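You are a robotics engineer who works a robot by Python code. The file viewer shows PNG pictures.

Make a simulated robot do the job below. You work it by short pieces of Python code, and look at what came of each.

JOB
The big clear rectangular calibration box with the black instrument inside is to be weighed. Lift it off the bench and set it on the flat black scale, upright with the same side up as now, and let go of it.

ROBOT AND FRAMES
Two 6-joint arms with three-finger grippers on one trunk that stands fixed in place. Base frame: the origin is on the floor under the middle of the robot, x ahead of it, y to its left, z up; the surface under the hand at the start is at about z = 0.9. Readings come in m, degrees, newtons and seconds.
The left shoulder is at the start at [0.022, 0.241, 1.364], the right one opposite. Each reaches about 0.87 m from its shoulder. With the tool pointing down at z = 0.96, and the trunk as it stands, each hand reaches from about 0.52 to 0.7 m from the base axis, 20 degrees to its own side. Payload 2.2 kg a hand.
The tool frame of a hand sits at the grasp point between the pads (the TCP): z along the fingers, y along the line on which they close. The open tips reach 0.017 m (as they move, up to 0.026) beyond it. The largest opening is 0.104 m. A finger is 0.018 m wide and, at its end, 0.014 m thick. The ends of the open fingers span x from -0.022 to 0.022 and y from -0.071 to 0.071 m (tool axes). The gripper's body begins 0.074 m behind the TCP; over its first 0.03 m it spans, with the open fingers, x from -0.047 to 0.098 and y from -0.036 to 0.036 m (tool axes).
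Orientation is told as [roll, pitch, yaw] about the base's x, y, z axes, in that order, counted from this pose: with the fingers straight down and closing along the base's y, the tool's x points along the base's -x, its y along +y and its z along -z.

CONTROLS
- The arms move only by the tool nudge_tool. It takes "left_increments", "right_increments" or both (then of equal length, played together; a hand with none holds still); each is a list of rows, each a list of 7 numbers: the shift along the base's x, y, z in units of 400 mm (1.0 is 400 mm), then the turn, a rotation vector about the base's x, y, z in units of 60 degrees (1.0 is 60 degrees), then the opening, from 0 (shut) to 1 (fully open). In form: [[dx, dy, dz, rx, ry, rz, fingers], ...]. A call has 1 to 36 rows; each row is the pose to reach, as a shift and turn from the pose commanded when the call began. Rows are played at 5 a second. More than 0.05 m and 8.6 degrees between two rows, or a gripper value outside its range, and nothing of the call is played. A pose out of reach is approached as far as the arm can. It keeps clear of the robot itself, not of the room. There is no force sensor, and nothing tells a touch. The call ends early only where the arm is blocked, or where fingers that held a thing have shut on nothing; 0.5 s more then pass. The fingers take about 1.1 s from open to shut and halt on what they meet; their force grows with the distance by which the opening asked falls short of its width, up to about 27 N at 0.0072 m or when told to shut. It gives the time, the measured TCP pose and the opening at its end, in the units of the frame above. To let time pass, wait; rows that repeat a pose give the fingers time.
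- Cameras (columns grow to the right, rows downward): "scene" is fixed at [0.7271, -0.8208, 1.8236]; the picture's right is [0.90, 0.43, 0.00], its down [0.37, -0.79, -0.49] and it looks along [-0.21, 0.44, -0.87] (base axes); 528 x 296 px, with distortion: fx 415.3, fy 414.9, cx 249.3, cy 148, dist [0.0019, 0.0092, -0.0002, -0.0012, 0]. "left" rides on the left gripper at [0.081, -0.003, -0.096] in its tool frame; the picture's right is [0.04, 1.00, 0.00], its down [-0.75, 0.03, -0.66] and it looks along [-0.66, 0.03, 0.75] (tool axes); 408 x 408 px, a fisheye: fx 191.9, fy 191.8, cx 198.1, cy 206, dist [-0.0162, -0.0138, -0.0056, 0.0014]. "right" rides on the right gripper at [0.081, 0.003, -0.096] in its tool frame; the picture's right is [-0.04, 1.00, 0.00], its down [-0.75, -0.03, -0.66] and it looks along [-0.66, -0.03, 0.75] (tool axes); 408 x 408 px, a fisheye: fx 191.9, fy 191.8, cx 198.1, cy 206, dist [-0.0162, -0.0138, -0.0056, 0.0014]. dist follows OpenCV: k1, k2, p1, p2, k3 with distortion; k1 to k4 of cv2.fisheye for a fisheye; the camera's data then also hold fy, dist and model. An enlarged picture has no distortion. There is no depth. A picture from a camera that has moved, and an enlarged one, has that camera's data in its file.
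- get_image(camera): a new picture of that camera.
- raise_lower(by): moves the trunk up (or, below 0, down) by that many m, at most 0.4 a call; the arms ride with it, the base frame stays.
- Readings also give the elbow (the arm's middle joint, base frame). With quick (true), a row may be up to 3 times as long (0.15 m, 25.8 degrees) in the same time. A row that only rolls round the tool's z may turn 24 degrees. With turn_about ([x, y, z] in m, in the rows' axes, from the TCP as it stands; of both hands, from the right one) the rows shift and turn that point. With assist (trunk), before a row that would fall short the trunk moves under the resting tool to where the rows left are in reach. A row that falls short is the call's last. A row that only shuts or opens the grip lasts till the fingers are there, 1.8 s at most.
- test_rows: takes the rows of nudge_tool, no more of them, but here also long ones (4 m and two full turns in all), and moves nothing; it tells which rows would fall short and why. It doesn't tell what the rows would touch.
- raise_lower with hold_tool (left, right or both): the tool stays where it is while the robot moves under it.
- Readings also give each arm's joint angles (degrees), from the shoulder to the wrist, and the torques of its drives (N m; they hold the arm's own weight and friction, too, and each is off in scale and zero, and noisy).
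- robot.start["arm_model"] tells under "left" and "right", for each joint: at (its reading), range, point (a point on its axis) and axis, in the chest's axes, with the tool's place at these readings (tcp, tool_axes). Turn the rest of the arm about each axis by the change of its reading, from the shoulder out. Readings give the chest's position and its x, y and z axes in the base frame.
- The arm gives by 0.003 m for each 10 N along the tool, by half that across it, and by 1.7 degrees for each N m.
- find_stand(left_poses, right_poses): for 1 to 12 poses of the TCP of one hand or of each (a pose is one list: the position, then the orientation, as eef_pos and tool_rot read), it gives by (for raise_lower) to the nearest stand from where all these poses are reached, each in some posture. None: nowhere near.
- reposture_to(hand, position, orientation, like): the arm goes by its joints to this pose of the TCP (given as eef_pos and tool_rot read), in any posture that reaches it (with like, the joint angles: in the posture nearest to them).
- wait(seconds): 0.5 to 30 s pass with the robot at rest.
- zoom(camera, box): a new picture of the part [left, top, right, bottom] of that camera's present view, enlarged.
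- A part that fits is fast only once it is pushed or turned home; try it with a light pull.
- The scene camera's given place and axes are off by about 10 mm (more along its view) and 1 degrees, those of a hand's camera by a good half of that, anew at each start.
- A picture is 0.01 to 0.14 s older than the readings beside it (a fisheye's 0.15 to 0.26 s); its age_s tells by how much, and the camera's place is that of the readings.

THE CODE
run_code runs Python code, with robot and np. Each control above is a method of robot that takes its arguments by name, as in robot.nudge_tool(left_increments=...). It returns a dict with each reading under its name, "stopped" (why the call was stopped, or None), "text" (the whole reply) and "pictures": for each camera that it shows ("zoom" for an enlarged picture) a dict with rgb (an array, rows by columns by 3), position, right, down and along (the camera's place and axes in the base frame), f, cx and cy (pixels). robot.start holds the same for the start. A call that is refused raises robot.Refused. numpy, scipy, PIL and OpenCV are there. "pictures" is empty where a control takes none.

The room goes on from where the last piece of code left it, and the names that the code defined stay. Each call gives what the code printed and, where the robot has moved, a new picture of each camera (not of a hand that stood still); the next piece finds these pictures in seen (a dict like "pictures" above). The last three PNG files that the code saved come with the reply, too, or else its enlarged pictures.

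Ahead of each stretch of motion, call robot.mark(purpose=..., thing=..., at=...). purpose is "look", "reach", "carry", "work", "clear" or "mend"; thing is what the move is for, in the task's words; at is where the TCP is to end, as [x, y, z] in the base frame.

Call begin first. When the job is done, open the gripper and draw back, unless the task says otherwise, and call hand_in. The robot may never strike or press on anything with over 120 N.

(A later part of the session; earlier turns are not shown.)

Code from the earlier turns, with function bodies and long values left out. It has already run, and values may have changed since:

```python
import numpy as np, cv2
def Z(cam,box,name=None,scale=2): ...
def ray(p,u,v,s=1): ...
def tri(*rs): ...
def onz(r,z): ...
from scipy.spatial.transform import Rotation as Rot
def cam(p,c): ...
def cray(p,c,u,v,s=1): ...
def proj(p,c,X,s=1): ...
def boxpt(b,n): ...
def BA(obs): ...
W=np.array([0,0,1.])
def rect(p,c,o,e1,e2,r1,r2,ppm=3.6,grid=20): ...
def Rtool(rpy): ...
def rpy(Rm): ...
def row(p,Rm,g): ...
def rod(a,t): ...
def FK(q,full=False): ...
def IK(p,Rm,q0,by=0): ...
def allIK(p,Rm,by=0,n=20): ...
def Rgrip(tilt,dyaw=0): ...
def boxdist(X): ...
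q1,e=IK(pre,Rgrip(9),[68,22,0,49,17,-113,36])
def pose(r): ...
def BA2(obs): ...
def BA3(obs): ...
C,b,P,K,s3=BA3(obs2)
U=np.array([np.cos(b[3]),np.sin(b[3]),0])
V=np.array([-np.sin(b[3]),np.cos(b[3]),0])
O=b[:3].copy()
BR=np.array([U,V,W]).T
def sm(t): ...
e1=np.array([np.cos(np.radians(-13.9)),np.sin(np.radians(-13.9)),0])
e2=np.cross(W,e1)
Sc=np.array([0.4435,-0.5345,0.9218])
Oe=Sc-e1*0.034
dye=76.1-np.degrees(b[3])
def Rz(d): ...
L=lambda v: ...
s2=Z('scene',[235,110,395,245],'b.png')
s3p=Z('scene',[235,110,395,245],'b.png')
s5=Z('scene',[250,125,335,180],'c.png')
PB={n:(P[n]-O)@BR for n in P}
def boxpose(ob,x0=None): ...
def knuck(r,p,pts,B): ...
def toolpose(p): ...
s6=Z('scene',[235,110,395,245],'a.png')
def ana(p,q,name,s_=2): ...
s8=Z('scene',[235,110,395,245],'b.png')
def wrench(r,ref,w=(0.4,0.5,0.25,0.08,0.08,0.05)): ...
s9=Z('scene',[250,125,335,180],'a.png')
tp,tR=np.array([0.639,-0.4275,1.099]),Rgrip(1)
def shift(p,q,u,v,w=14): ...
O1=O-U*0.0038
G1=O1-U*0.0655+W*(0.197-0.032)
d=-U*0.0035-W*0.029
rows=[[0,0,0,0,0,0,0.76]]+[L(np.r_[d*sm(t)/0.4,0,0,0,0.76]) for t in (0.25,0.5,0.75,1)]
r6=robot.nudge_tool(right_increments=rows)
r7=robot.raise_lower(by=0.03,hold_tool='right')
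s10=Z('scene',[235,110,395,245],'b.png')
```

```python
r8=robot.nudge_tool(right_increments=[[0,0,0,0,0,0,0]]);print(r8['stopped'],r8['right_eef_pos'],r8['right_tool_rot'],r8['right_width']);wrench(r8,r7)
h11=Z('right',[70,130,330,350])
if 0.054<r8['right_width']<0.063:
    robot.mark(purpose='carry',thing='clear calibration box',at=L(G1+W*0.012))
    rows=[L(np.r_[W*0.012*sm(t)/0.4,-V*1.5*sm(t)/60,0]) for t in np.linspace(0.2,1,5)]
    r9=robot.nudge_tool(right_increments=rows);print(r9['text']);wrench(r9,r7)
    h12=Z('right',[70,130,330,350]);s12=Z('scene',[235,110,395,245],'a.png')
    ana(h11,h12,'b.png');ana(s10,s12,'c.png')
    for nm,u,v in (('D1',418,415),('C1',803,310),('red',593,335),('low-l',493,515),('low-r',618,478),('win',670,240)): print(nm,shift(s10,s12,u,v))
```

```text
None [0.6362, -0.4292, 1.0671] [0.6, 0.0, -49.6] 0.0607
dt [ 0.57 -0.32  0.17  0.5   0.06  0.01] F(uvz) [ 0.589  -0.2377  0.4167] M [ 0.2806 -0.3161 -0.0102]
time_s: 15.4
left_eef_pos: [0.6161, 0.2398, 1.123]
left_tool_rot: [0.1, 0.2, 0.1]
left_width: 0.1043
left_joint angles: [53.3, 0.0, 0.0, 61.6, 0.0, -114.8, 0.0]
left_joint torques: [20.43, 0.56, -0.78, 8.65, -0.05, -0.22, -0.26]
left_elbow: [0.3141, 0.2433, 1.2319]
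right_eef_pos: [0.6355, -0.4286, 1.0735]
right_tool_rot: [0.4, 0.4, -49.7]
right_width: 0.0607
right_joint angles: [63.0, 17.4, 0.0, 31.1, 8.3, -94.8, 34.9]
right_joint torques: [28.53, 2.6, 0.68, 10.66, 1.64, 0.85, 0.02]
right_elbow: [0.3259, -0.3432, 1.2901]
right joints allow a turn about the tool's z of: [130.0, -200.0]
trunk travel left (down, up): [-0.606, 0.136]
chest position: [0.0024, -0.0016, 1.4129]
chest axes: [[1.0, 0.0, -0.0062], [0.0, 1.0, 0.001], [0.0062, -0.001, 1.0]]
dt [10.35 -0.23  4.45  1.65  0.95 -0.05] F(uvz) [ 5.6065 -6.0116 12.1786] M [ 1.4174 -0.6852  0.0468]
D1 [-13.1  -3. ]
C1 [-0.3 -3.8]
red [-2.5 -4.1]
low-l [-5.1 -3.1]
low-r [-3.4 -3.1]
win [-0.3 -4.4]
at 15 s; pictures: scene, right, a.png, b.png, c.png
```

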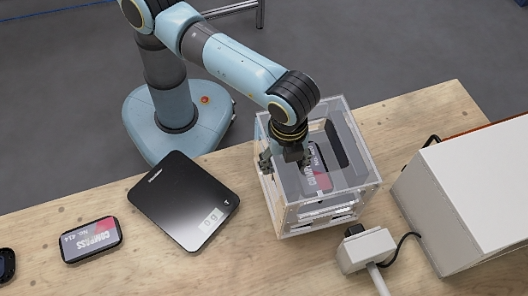

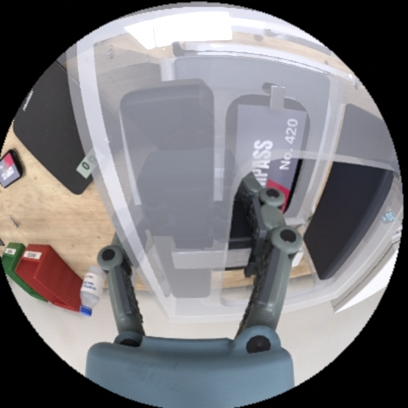

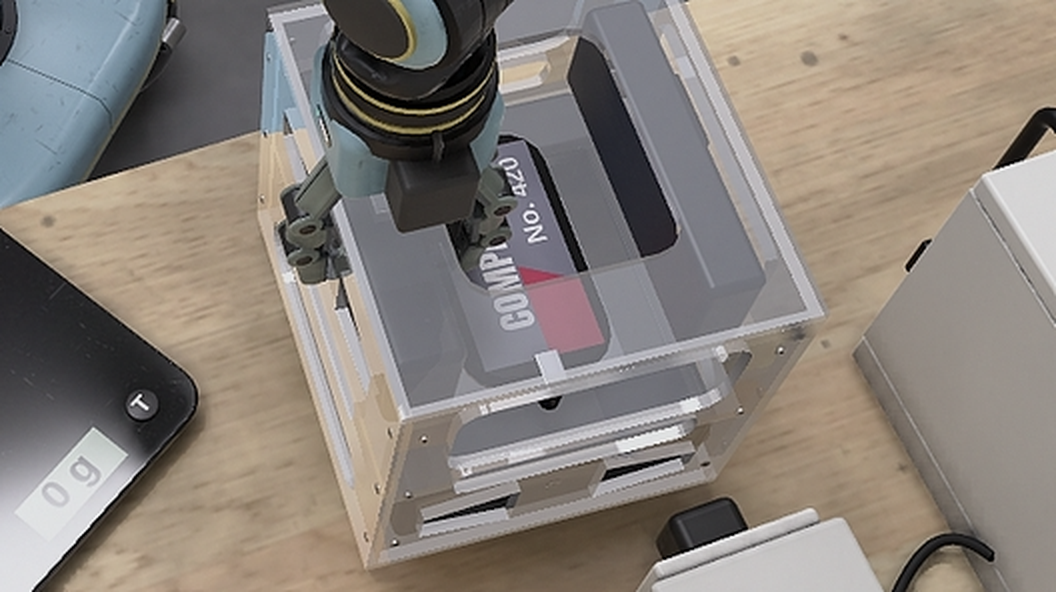

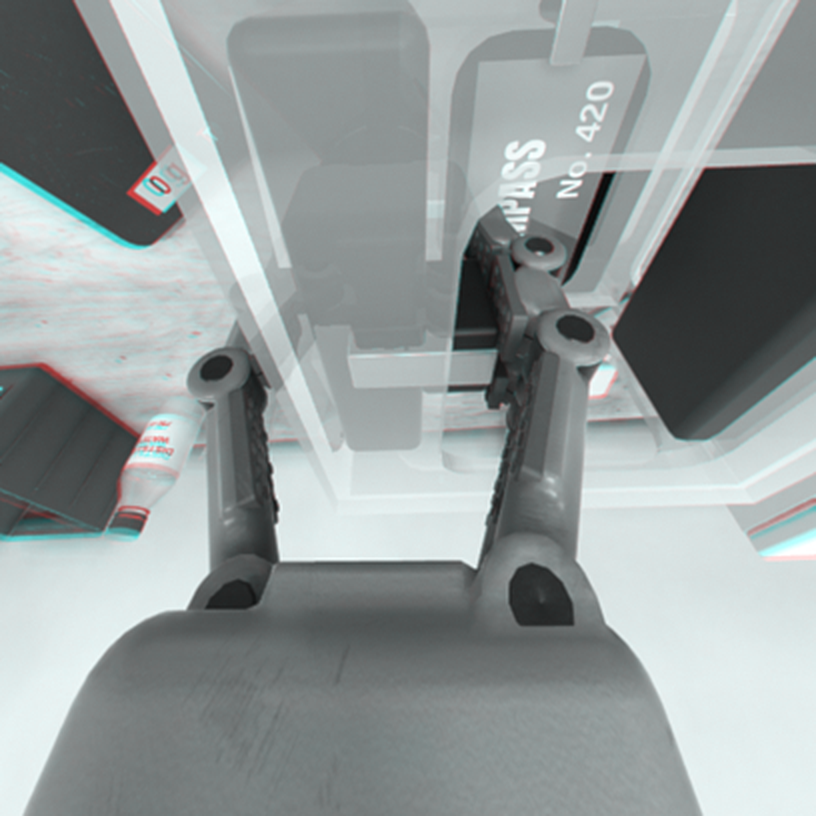

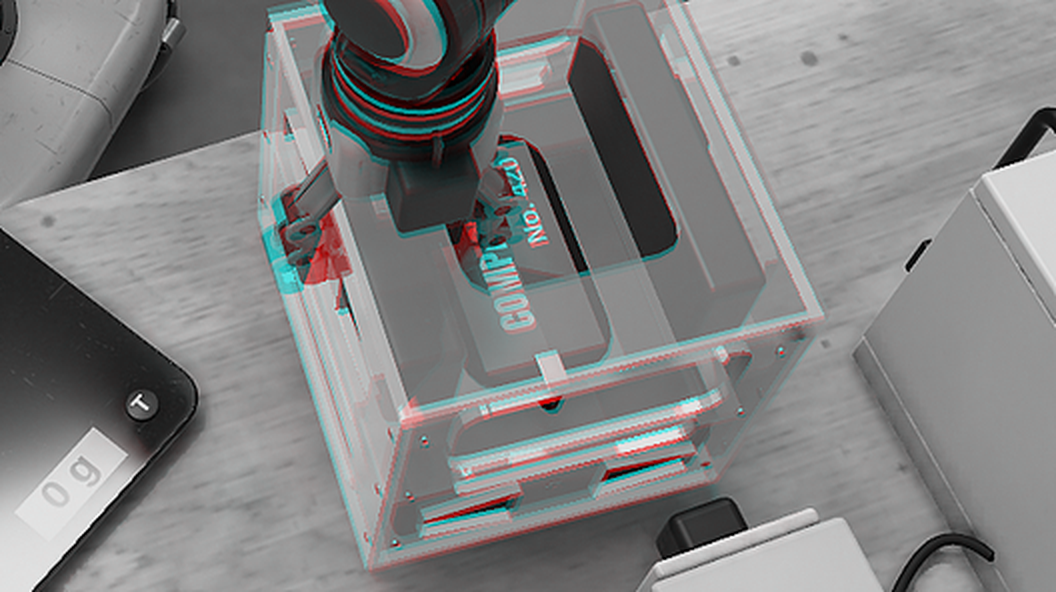

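```python
off=-U*0.0658+V*0.0007
tcp0=np.array([0.636,-0.4288,0]);c0=tcp0-off;ce=np.r_[Oe[:2],0]
N=24;rows=[]
for i in range(1,N+1):
    t=sm((i-2)/(N-2));z=0.035*sm(i/7)-0.011*sm((i-17)/7)
    d=c0+(ce-c0)*t+Rz(dye*t)@off-tcp0+W*z
    Rr=Rot.from_matrix(Rz(dye*t))*Rot.from_rotvec(-V*np.radians(0.7*sm(i/5)))
    rows.append(L(np.r_[d/0.4,Rr.as_rotvec(degrees=True)/60,0]))
tt=robot.test_rows(right_increments=rows)['text'];print(tt)
end=tcp0+d+W*1.0735;print(end)
if 'every row is in reach' in tt:
    robot.mark(purpose='carry',thing='clear calibration box',at=L(end))
    r10=robot.nudge_tool(right_increments=rows);print(r10['text'])
    h13=Z('right',[70,130,330,350]);ana(h12,h13,'b.png');s13=Z('scene',[85,100,265,265],'a.png');s14=Z('scene',[150,180,260,260],'c.png')
```

```text
every row is in reach
[ 0.394  -0.59    1.0975]
time_s: 20.8
left_eef_pos: [0.6149, 0.2403, 1.1225]
left_tool_rot: [0.1, 0.1, 0.1]
left_width: 0.1043
left_joint angles: [53.3, 0.0, 0.0, 61.7, 0.0, -114.8, 0.0]
left_joint torques: [20.43, 0.29, -0.66, 8.46, -0.04, -0.25, -0.23]
left_elbow: [0.3141, 0.2433, 1.2319]
right_eef_pos: [0.3951, -0.5907, 1.1043]
right_tool_rot: [2.9, 0.1, -14.1]
right_width: 0.0607
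right_joint angles: [11.6, 65.0, 0.0, 86.1, 67.2, -99.3, 11.0]
right_joint torques: [13.57, 15.94, 0.88, 4.1, 2.22, 0.2, 0.0]
right_elbow: [0.0805, -0.5521, 1.277]
right joints allow a turn about the tool's z of: [160.0, -180.0]
trunk travel left (down, up): [-0.606, 0.136]
chest position: [0.0034, -0.0018, 1.411]
chest axes: [[1.0, 0.0, -0.0055], [0.0, 1.0, 0.0014], [0.0055, -0.0014, 1.0]]
at 21 s; pictures: scene, right, b.png, a.png, c.png
```

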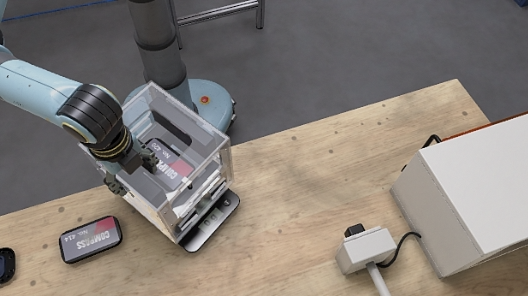

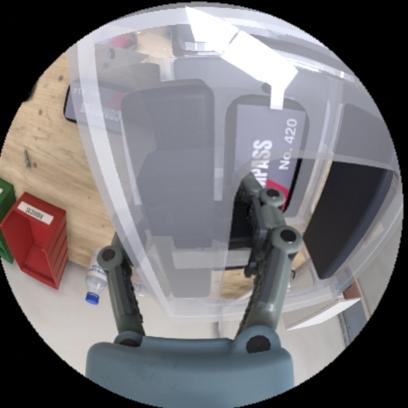

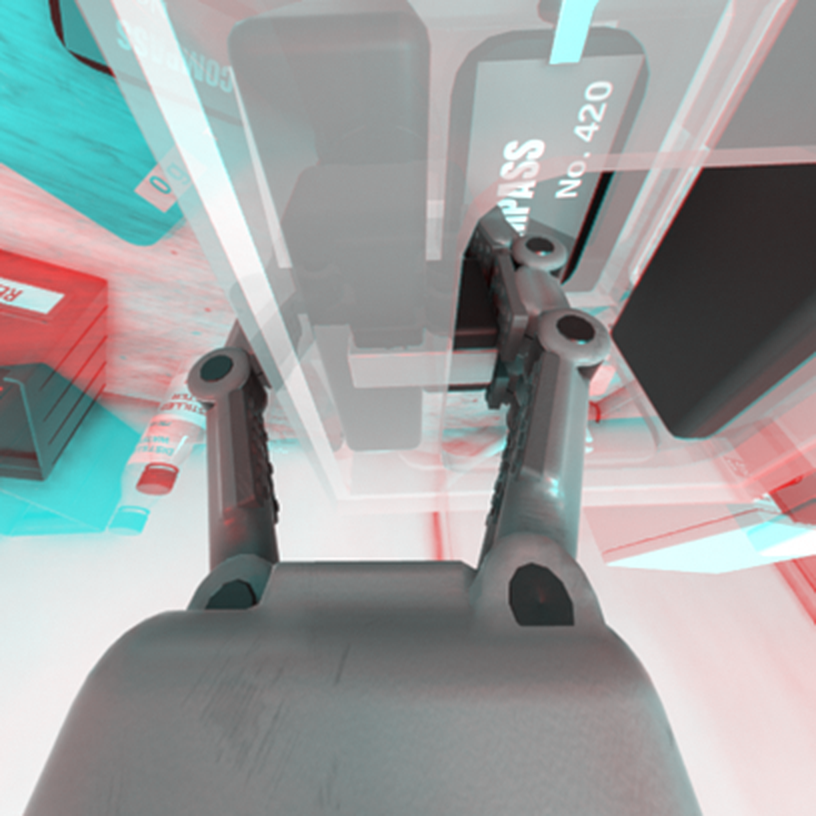

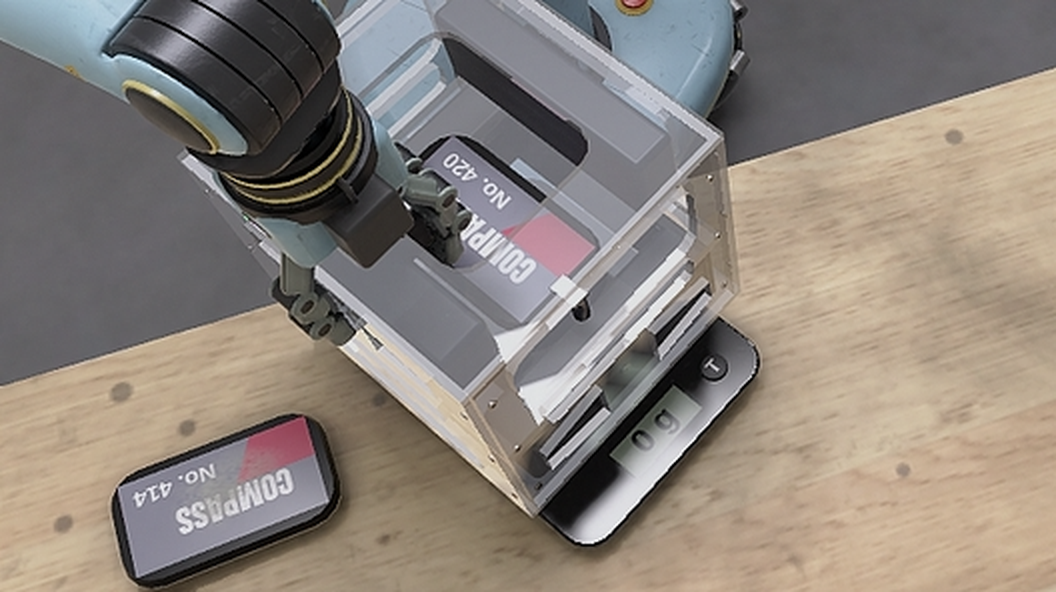

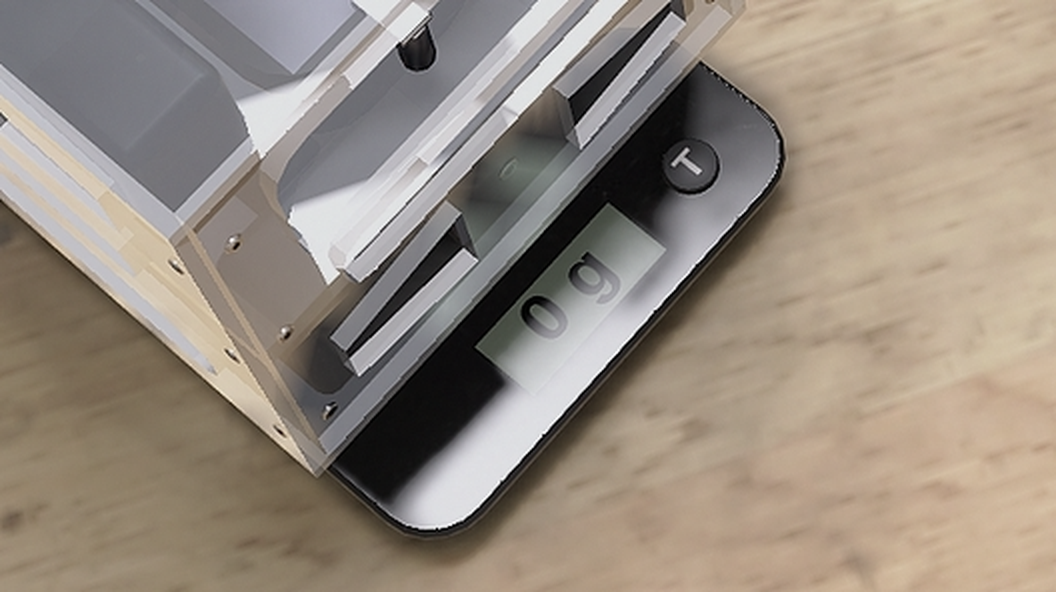

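```python
s15=Z('scene',[70,70,250,260],'a.png')
B10=boxpose([('D1','s',s14,169,239,2),('C1','s',s13,725,134,2),('D0','s',s14,318,477,2),('C0','s',s13,740,291,2),('A1','s',s13,177,157,2),('s1','s',s14,177,266,2),('s2','s',s14,233,355,2),('s3','s',s14,280,430,2),('red','s',s13,499,231,2)],np.r_[Oe,0,0,1.33])
E=np.array([e1,e2,W]).T
print('scene: centre in scale axes',(B10[0]-Sc)@E)
# by the hand
tg,Rg_=np.array([0.6363,-0.4288,1.067]),Rtool([1.0,0.1,-49.6])
for tp,tR in (pose(r10),toolpose(h13)):
    D=tR@Rg_.T;c=tp+D@(O1-tg);print(tp,rpy(tR),'hand: centre',(c-Sc)@E,Rot.from_matrix(D@BR).as_euler('xyz',degrees=True),[((c+D@BR@PB[n]-Sc)@E).round(4) for n in('A0','B0','C0','D0')])
```

```text
box [ 0.412  -0.5226  0.9428] rel [-0.3009  0.0754  0.039 ] rpy [ 0.5183 -1.7001 75.9018] res [0.7 0.4 0.2 0.4 0.4 0.3 0.6 0.6 1. ]
{'A0': array([ 0.2874, -0.5888,  0.9409]), 'B0': array([ 0.3334, -0.4054,  0.9465]), 'C0': array([ 0.5366, -0.4564,  0.9446]), 'D0': array([ 0.4905, -0.6398,  0.939 ])}
scene: centre in scale axes [-0.0335  0.004   0.021 ]
[ 0.3951 -0.5907  1.1043] [  2.9   0.1 -14.1] hand: centre [-0.0323  0.0048  0.0216] [-0.0032 -1.9    75.9951] [array([-0.1372, -0.0896,  0.0185]), array([-0.1368,  0.0995,  0.0247]), array([0.0726, 0.0991, 0.0247]), array([ 0.0723, -0.09  ,  0.0185])]
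[ 0.3947 -0.5917  1.1041] [  3.0553   0.2085 -14.1437] hand: centre [-0.0326  0.0041  0.0215] [ 0.1051 -2.0555 75.9473] [array([-0.1376, -0.0901,  0.0183]), array([-0.1371,  0.0989,  0.0251]), array([0.0724, 0.0984, 0.0247]), array([ 0.0718, -0.0907,  0.018 ])]
at 21 s; pictures: a.png
```

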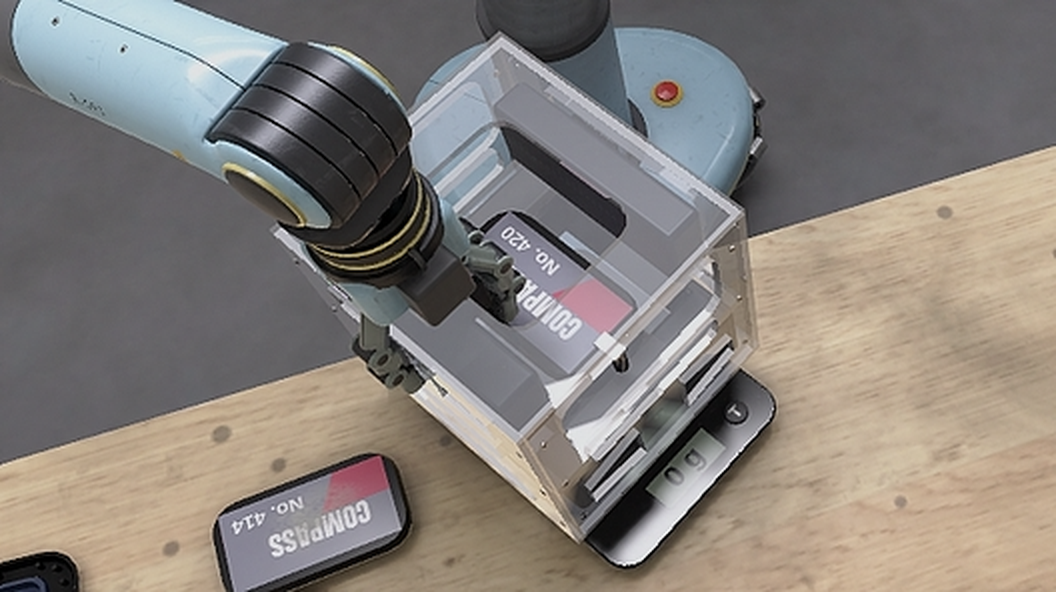

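```python
d=-e1*0.001-W*0.0205
rows=[L(np.r_[d*np.array([sm(t/0.7),sm(t/0.7),sm(t)])/0.4,-e1*2.1*sm(t/0.7)/60,0]) for t in np.linspace(1/7,1,7)]
robot.mark(purpose='carry',thing='clear calibration box',at=L(np.array([0.3945,-0.591,1.1035])+d))
r11=robot.nudge_tool(right_increments=rows);print(r11['text']);wrench(r11,r10)
h14=Z('right',[70,130,330,350]);ana(h13,h14,'b.png');s16=Z('scene',[85,100,265,265],'a.png');s17=Z('scene',[150,180,260,260],'c.png')
```

```text
time_s: 22.7
left_eef_pos: [0.6159, 0.2407, 1.1225]
left_tool_rot: [0.1, 0.1, 0.1]
left_width: 0.1043
left_joint angles: [53.3, 0.0, 0.0, 61.7, 0.0, -114.8, 0.0]
left_joint torques: [20.27, 0.4, -0.49, 8.24, 0.0, -0.22, -0.28]
left_elbow: [0.3141, 0.2433, 1.2319]
right_eef_pos: [0.3933, -0.5907, 1.087]
right_tool_rot: [1.3, 0.1, -14.2]
right_width: 0.0607
right_joint angles: [10.4, 63.3, 0.0, 86.2, 64.1, -98.2, 10.9]
right_joint torques: [10.92, 13.94, 0.43, 3.31, 2.09, -0.06, 0.08]
right_elbow: [0.0763, -0.5486, 1.2681]
right joints allow a turn about the tool's z of: [160.0, -180.0]
trunk travel left (down, up): [-0.606, 0.136]
chest position: [0.0022, -0.0013, 1.4122]
chest axes: [[1.0, 0.0001, -0.0054], [-0.0001, 1.0, 0.0008], [0.0054, -0.0008, 1.0]]
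dt [-2.65 -2.   -0.79 -0.13 -0.26  0.08] F(uvz) [-0.4782  1.6189 -5.8804] M [-0.2245  0.1501 -0.0797]
at 23 s; pictures: scene, right, b.png, a.png, c.png
```

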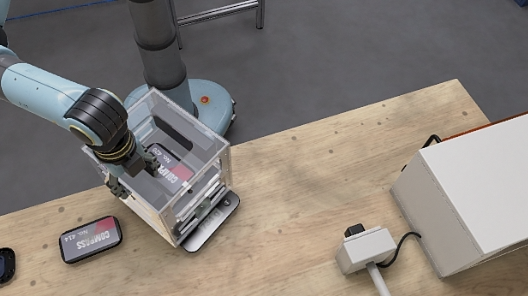

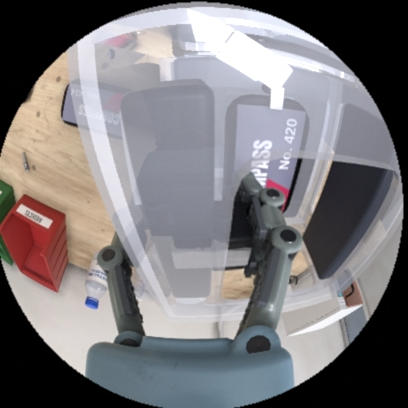

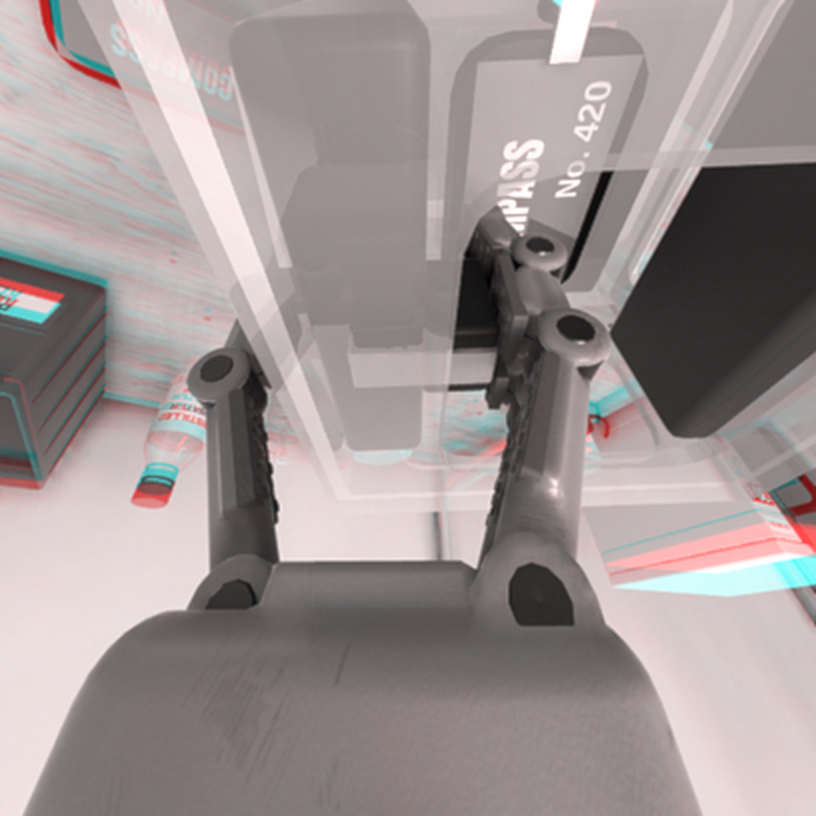

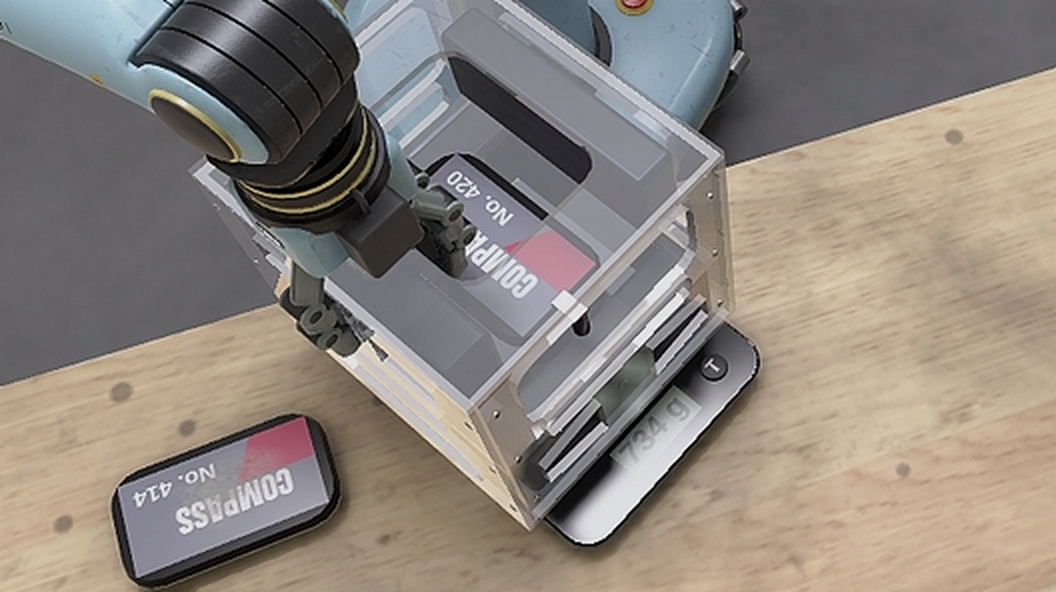

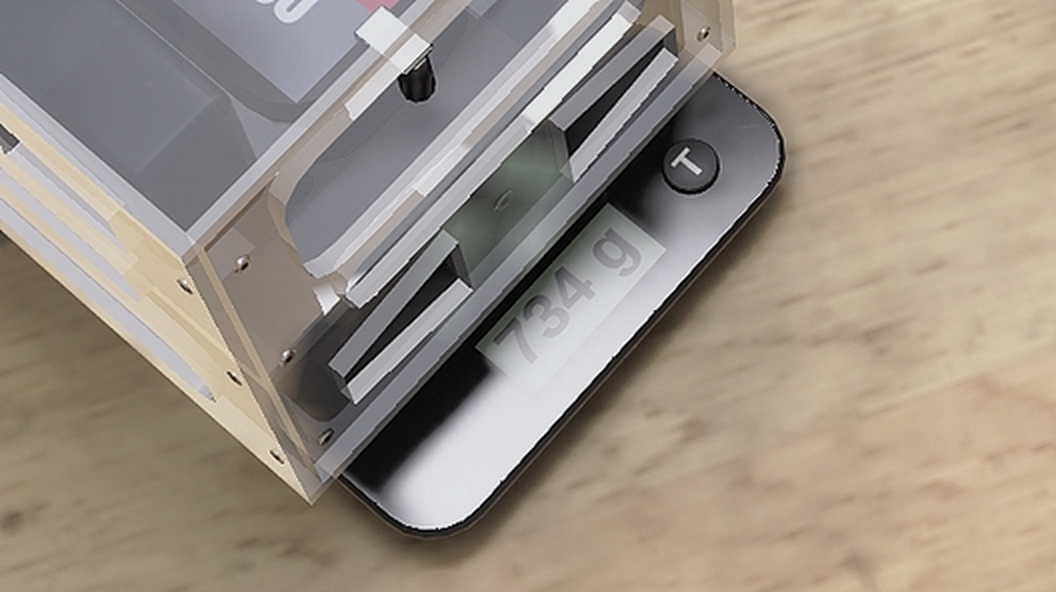

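```python
robot.mark(purpose='clear',thing='clear calibration box',at=[0.3935,-0.591,1.084])
a=L(np.r_[-W*0.0015/0.4,-e1*0.3/60])
r12=robot.nudge_tool(right_increments=[a+[0],a+[0.95]]);print(r12['text'])
h15=Z('right',[70,130,330,350],'b.png');s18=Z('scene',[85,100,265,265],'a.png');s19=Z('scene',[150,180,260,260],'c.png')
up=[L(np.r_[(W*0.105*sm(t)-e2*0.03*sm((t-0.55)/0.45))/0.4,0,0,0,0.95+0.05*sm(t)]) for t in np.linspace(1/8,1,8)]
print(robot.test_rows(right_increments=up)['text'])
```

```text
time_s: 23.6
left_eef_pos: [0.6142, 0.2402, 1.1235]
left_tool_rot: [0.0, 0.1, 0.1]
left_width: 0.1043
left_joint angles: [53.3, 0.0, 0.0, 61.7, 0.0, -114.8, 0.0]
left_joint torques: [20.71, 1.49, -0.54, 8.14, -0.03, -0.3, -0.28]
left_elbow: [0.3141, 0.2433, 1.2319]
right_eef_pos: [0.3941, -0.5889, 1.0836]
right_tool_rot: [0.9, -0.2, -14.2]
right_width: 0.0987
right_joint angles: [10.2, 62.8, 0.0, 86.2, 63.1, -97.9, 10.9]
right_joint torques: [8.14, 12.48, 0.51, 2.11, 0.14, 0.01, 0.02]
right_elbow: [0.0789, -0.5448, 1.2644]
right joints allow a turn about the tool's z of: [160.0, -180.0]
trunk travel left (down, up): [-0.606, 0.136]
chest position: [0.0009, -0.0005, 1.4127]
chest axes: [[1.0, -0.0001, -0.0044], [0.0001, 1.0, 0.0], [0.0044, 0.0, 1.0]]
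every row is in reach
at 24 s; pictures: scene, right, b.png, a.png, c.png
```

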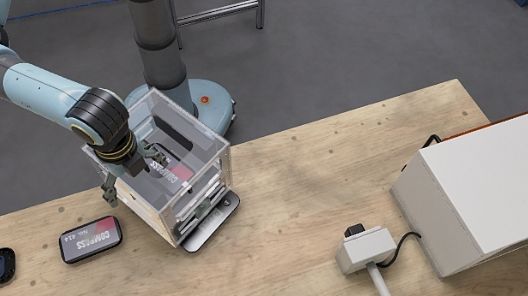

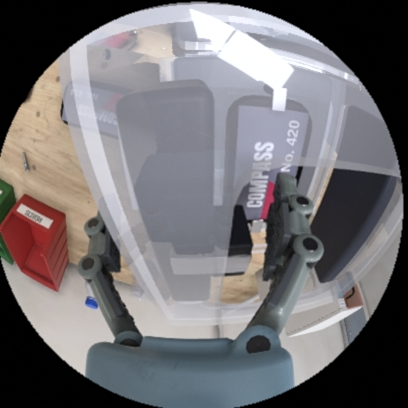

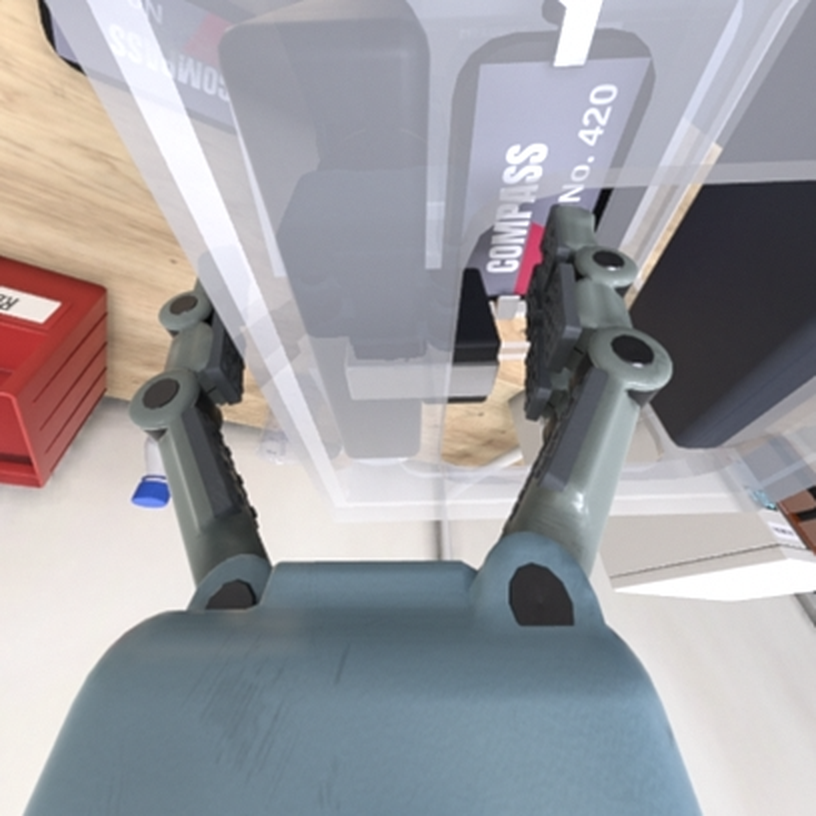

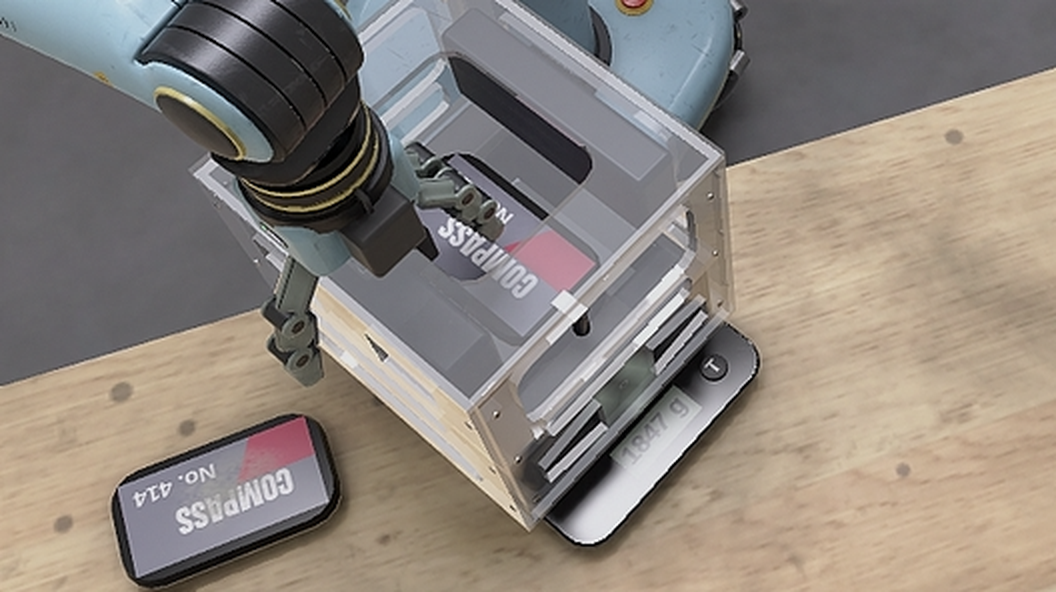

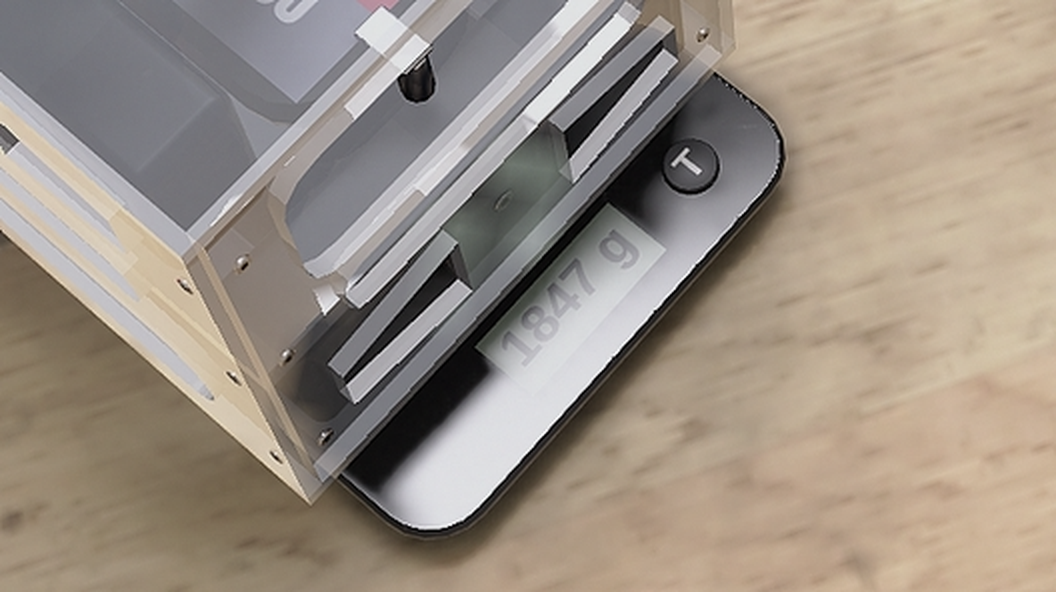

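```python
up2=[L(np.r_[(W*0.135*sm(t)-e2*0.012*sm((t-0.5)/0.5))/0.4,0,0,0,0.95+0.05*sm(t)]) for t in np.linspace(1/8,1,8)]
tt=robot.test_rows(right_increments=up2)['text'];print(tt)
use=up2 if 'every row is in reach' in tt else up
robot.mark(purpose='clear',thing='clear calibration box',at=L(np.array(r12['right_eef_pos'])+0.4*np.array(use[-1][:3])))
r13=robot.nudge_tool(right_increments=use);print(r13['text'])
s20=Z('scene',[70,70,250,260],'a.png');s21=Z('scene',[150,180,260,260],'c.png')
ana(robot.start['pictures']['scene'],robot.get_image(camera='scene')['pictures']['scene'],'b.png')
```

```text
every row is in reach
time_s: 25.8
left_eef_pos: [0.6144, 0.2401, 1.1236]
left_tool_rot: [0.0, 0.1, 0.1]
left_width: 0.1043
left_joint angles: [53.3, 0.0, 0.0, 61.7, 0.0, -114.8, 0.0]
left_joint torques: [20.63, 1.04, -0.79, 8.55, -0.05, -0.26, -0.29]
left_elbow: [0.3141, 0.2433, 1.2319]
right_eef_pos: [0.391, -0.601, 1.2176]
right_tool_rot: [1.0, -0.1, -14.1]
right_width: 0.1012
right_joint angles: [23.1, 70.7, 0.0, 88.1, 70.9, -111.9, 12.6]
right_joint torques: [8.81, 11.32, 0.51, 1.67, -0.12, -0.05, -0.02]
right_elbow: [0.0922, -0.5667, 1.3196]
right joints allow a turn about the tool's z of: [160.0, -180.0]
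trunk travel left (down, up): [-0.606, 0.136]
chest position: [0.001, -0.0007, 1.4127]
chest axes: [[1.0, 0.0, -0.0045], [0.0, 1.0, 0.0002], [0.0045, -0.0002, 1.0]]
at 26 s; pictures: scene, right, a.png, c.png, b.png
```

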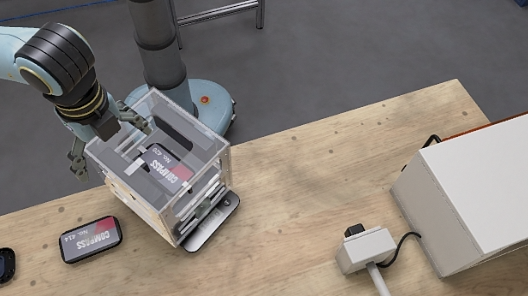

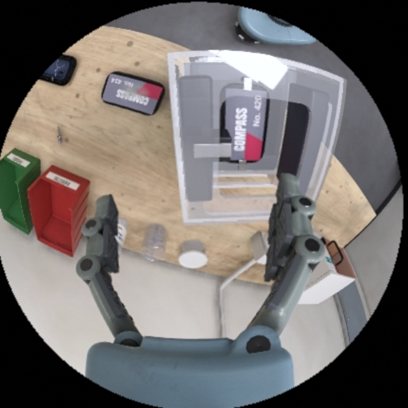

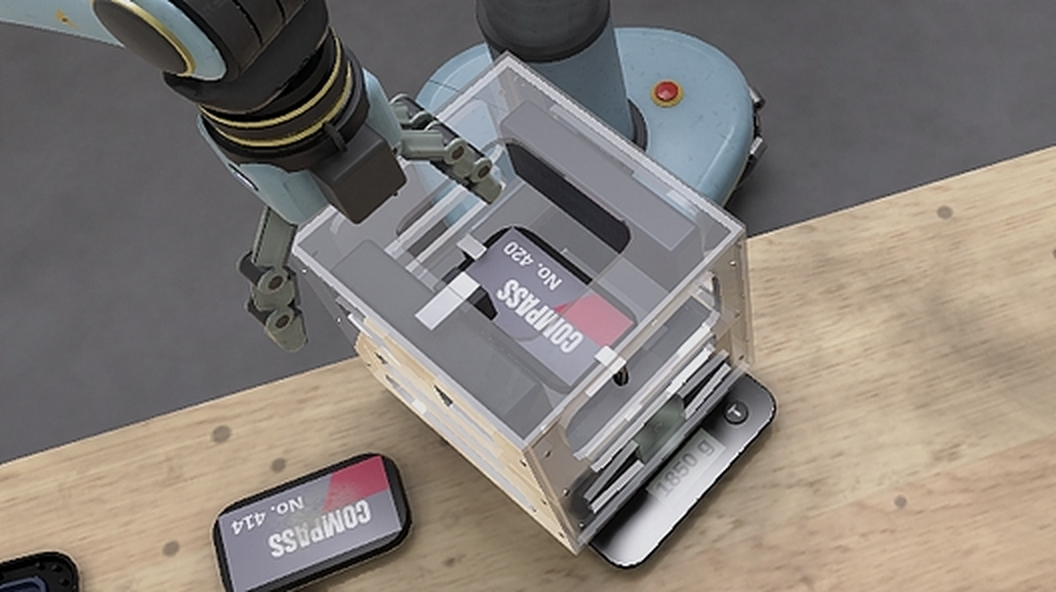

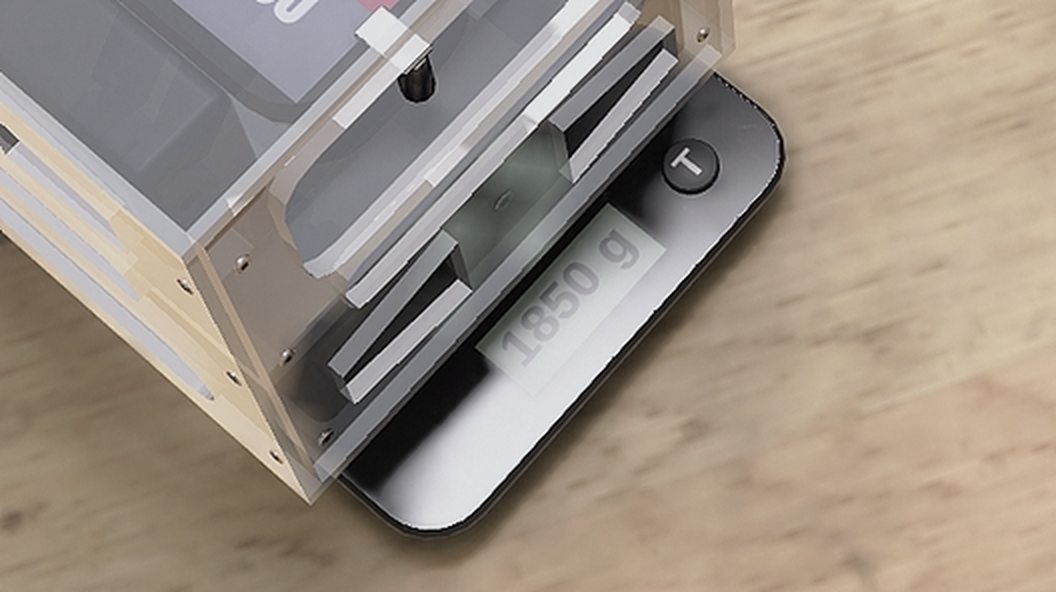

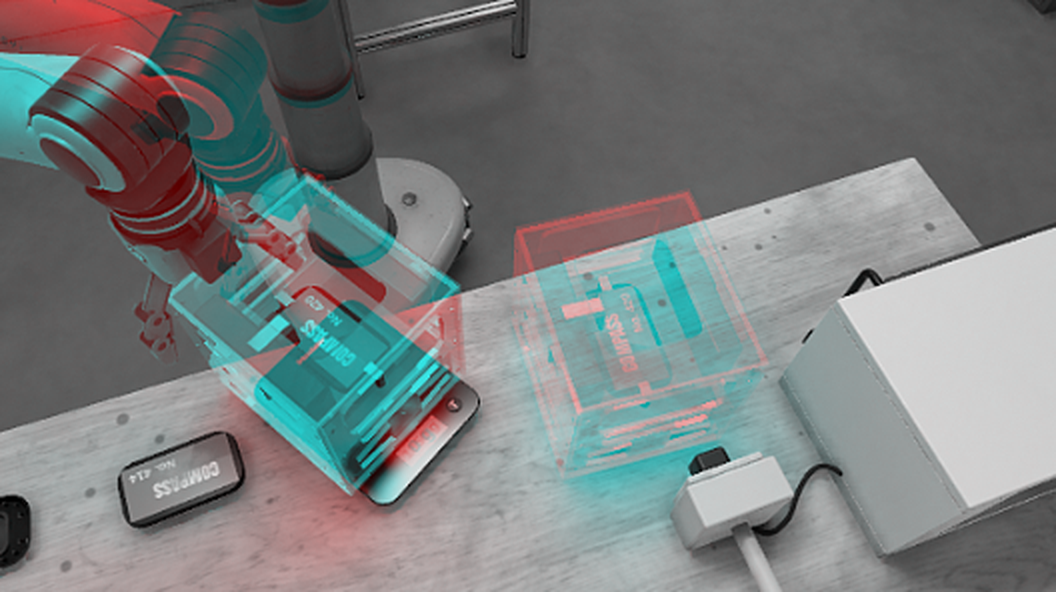

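Request:
hand_in()

```text
Handed in.
```

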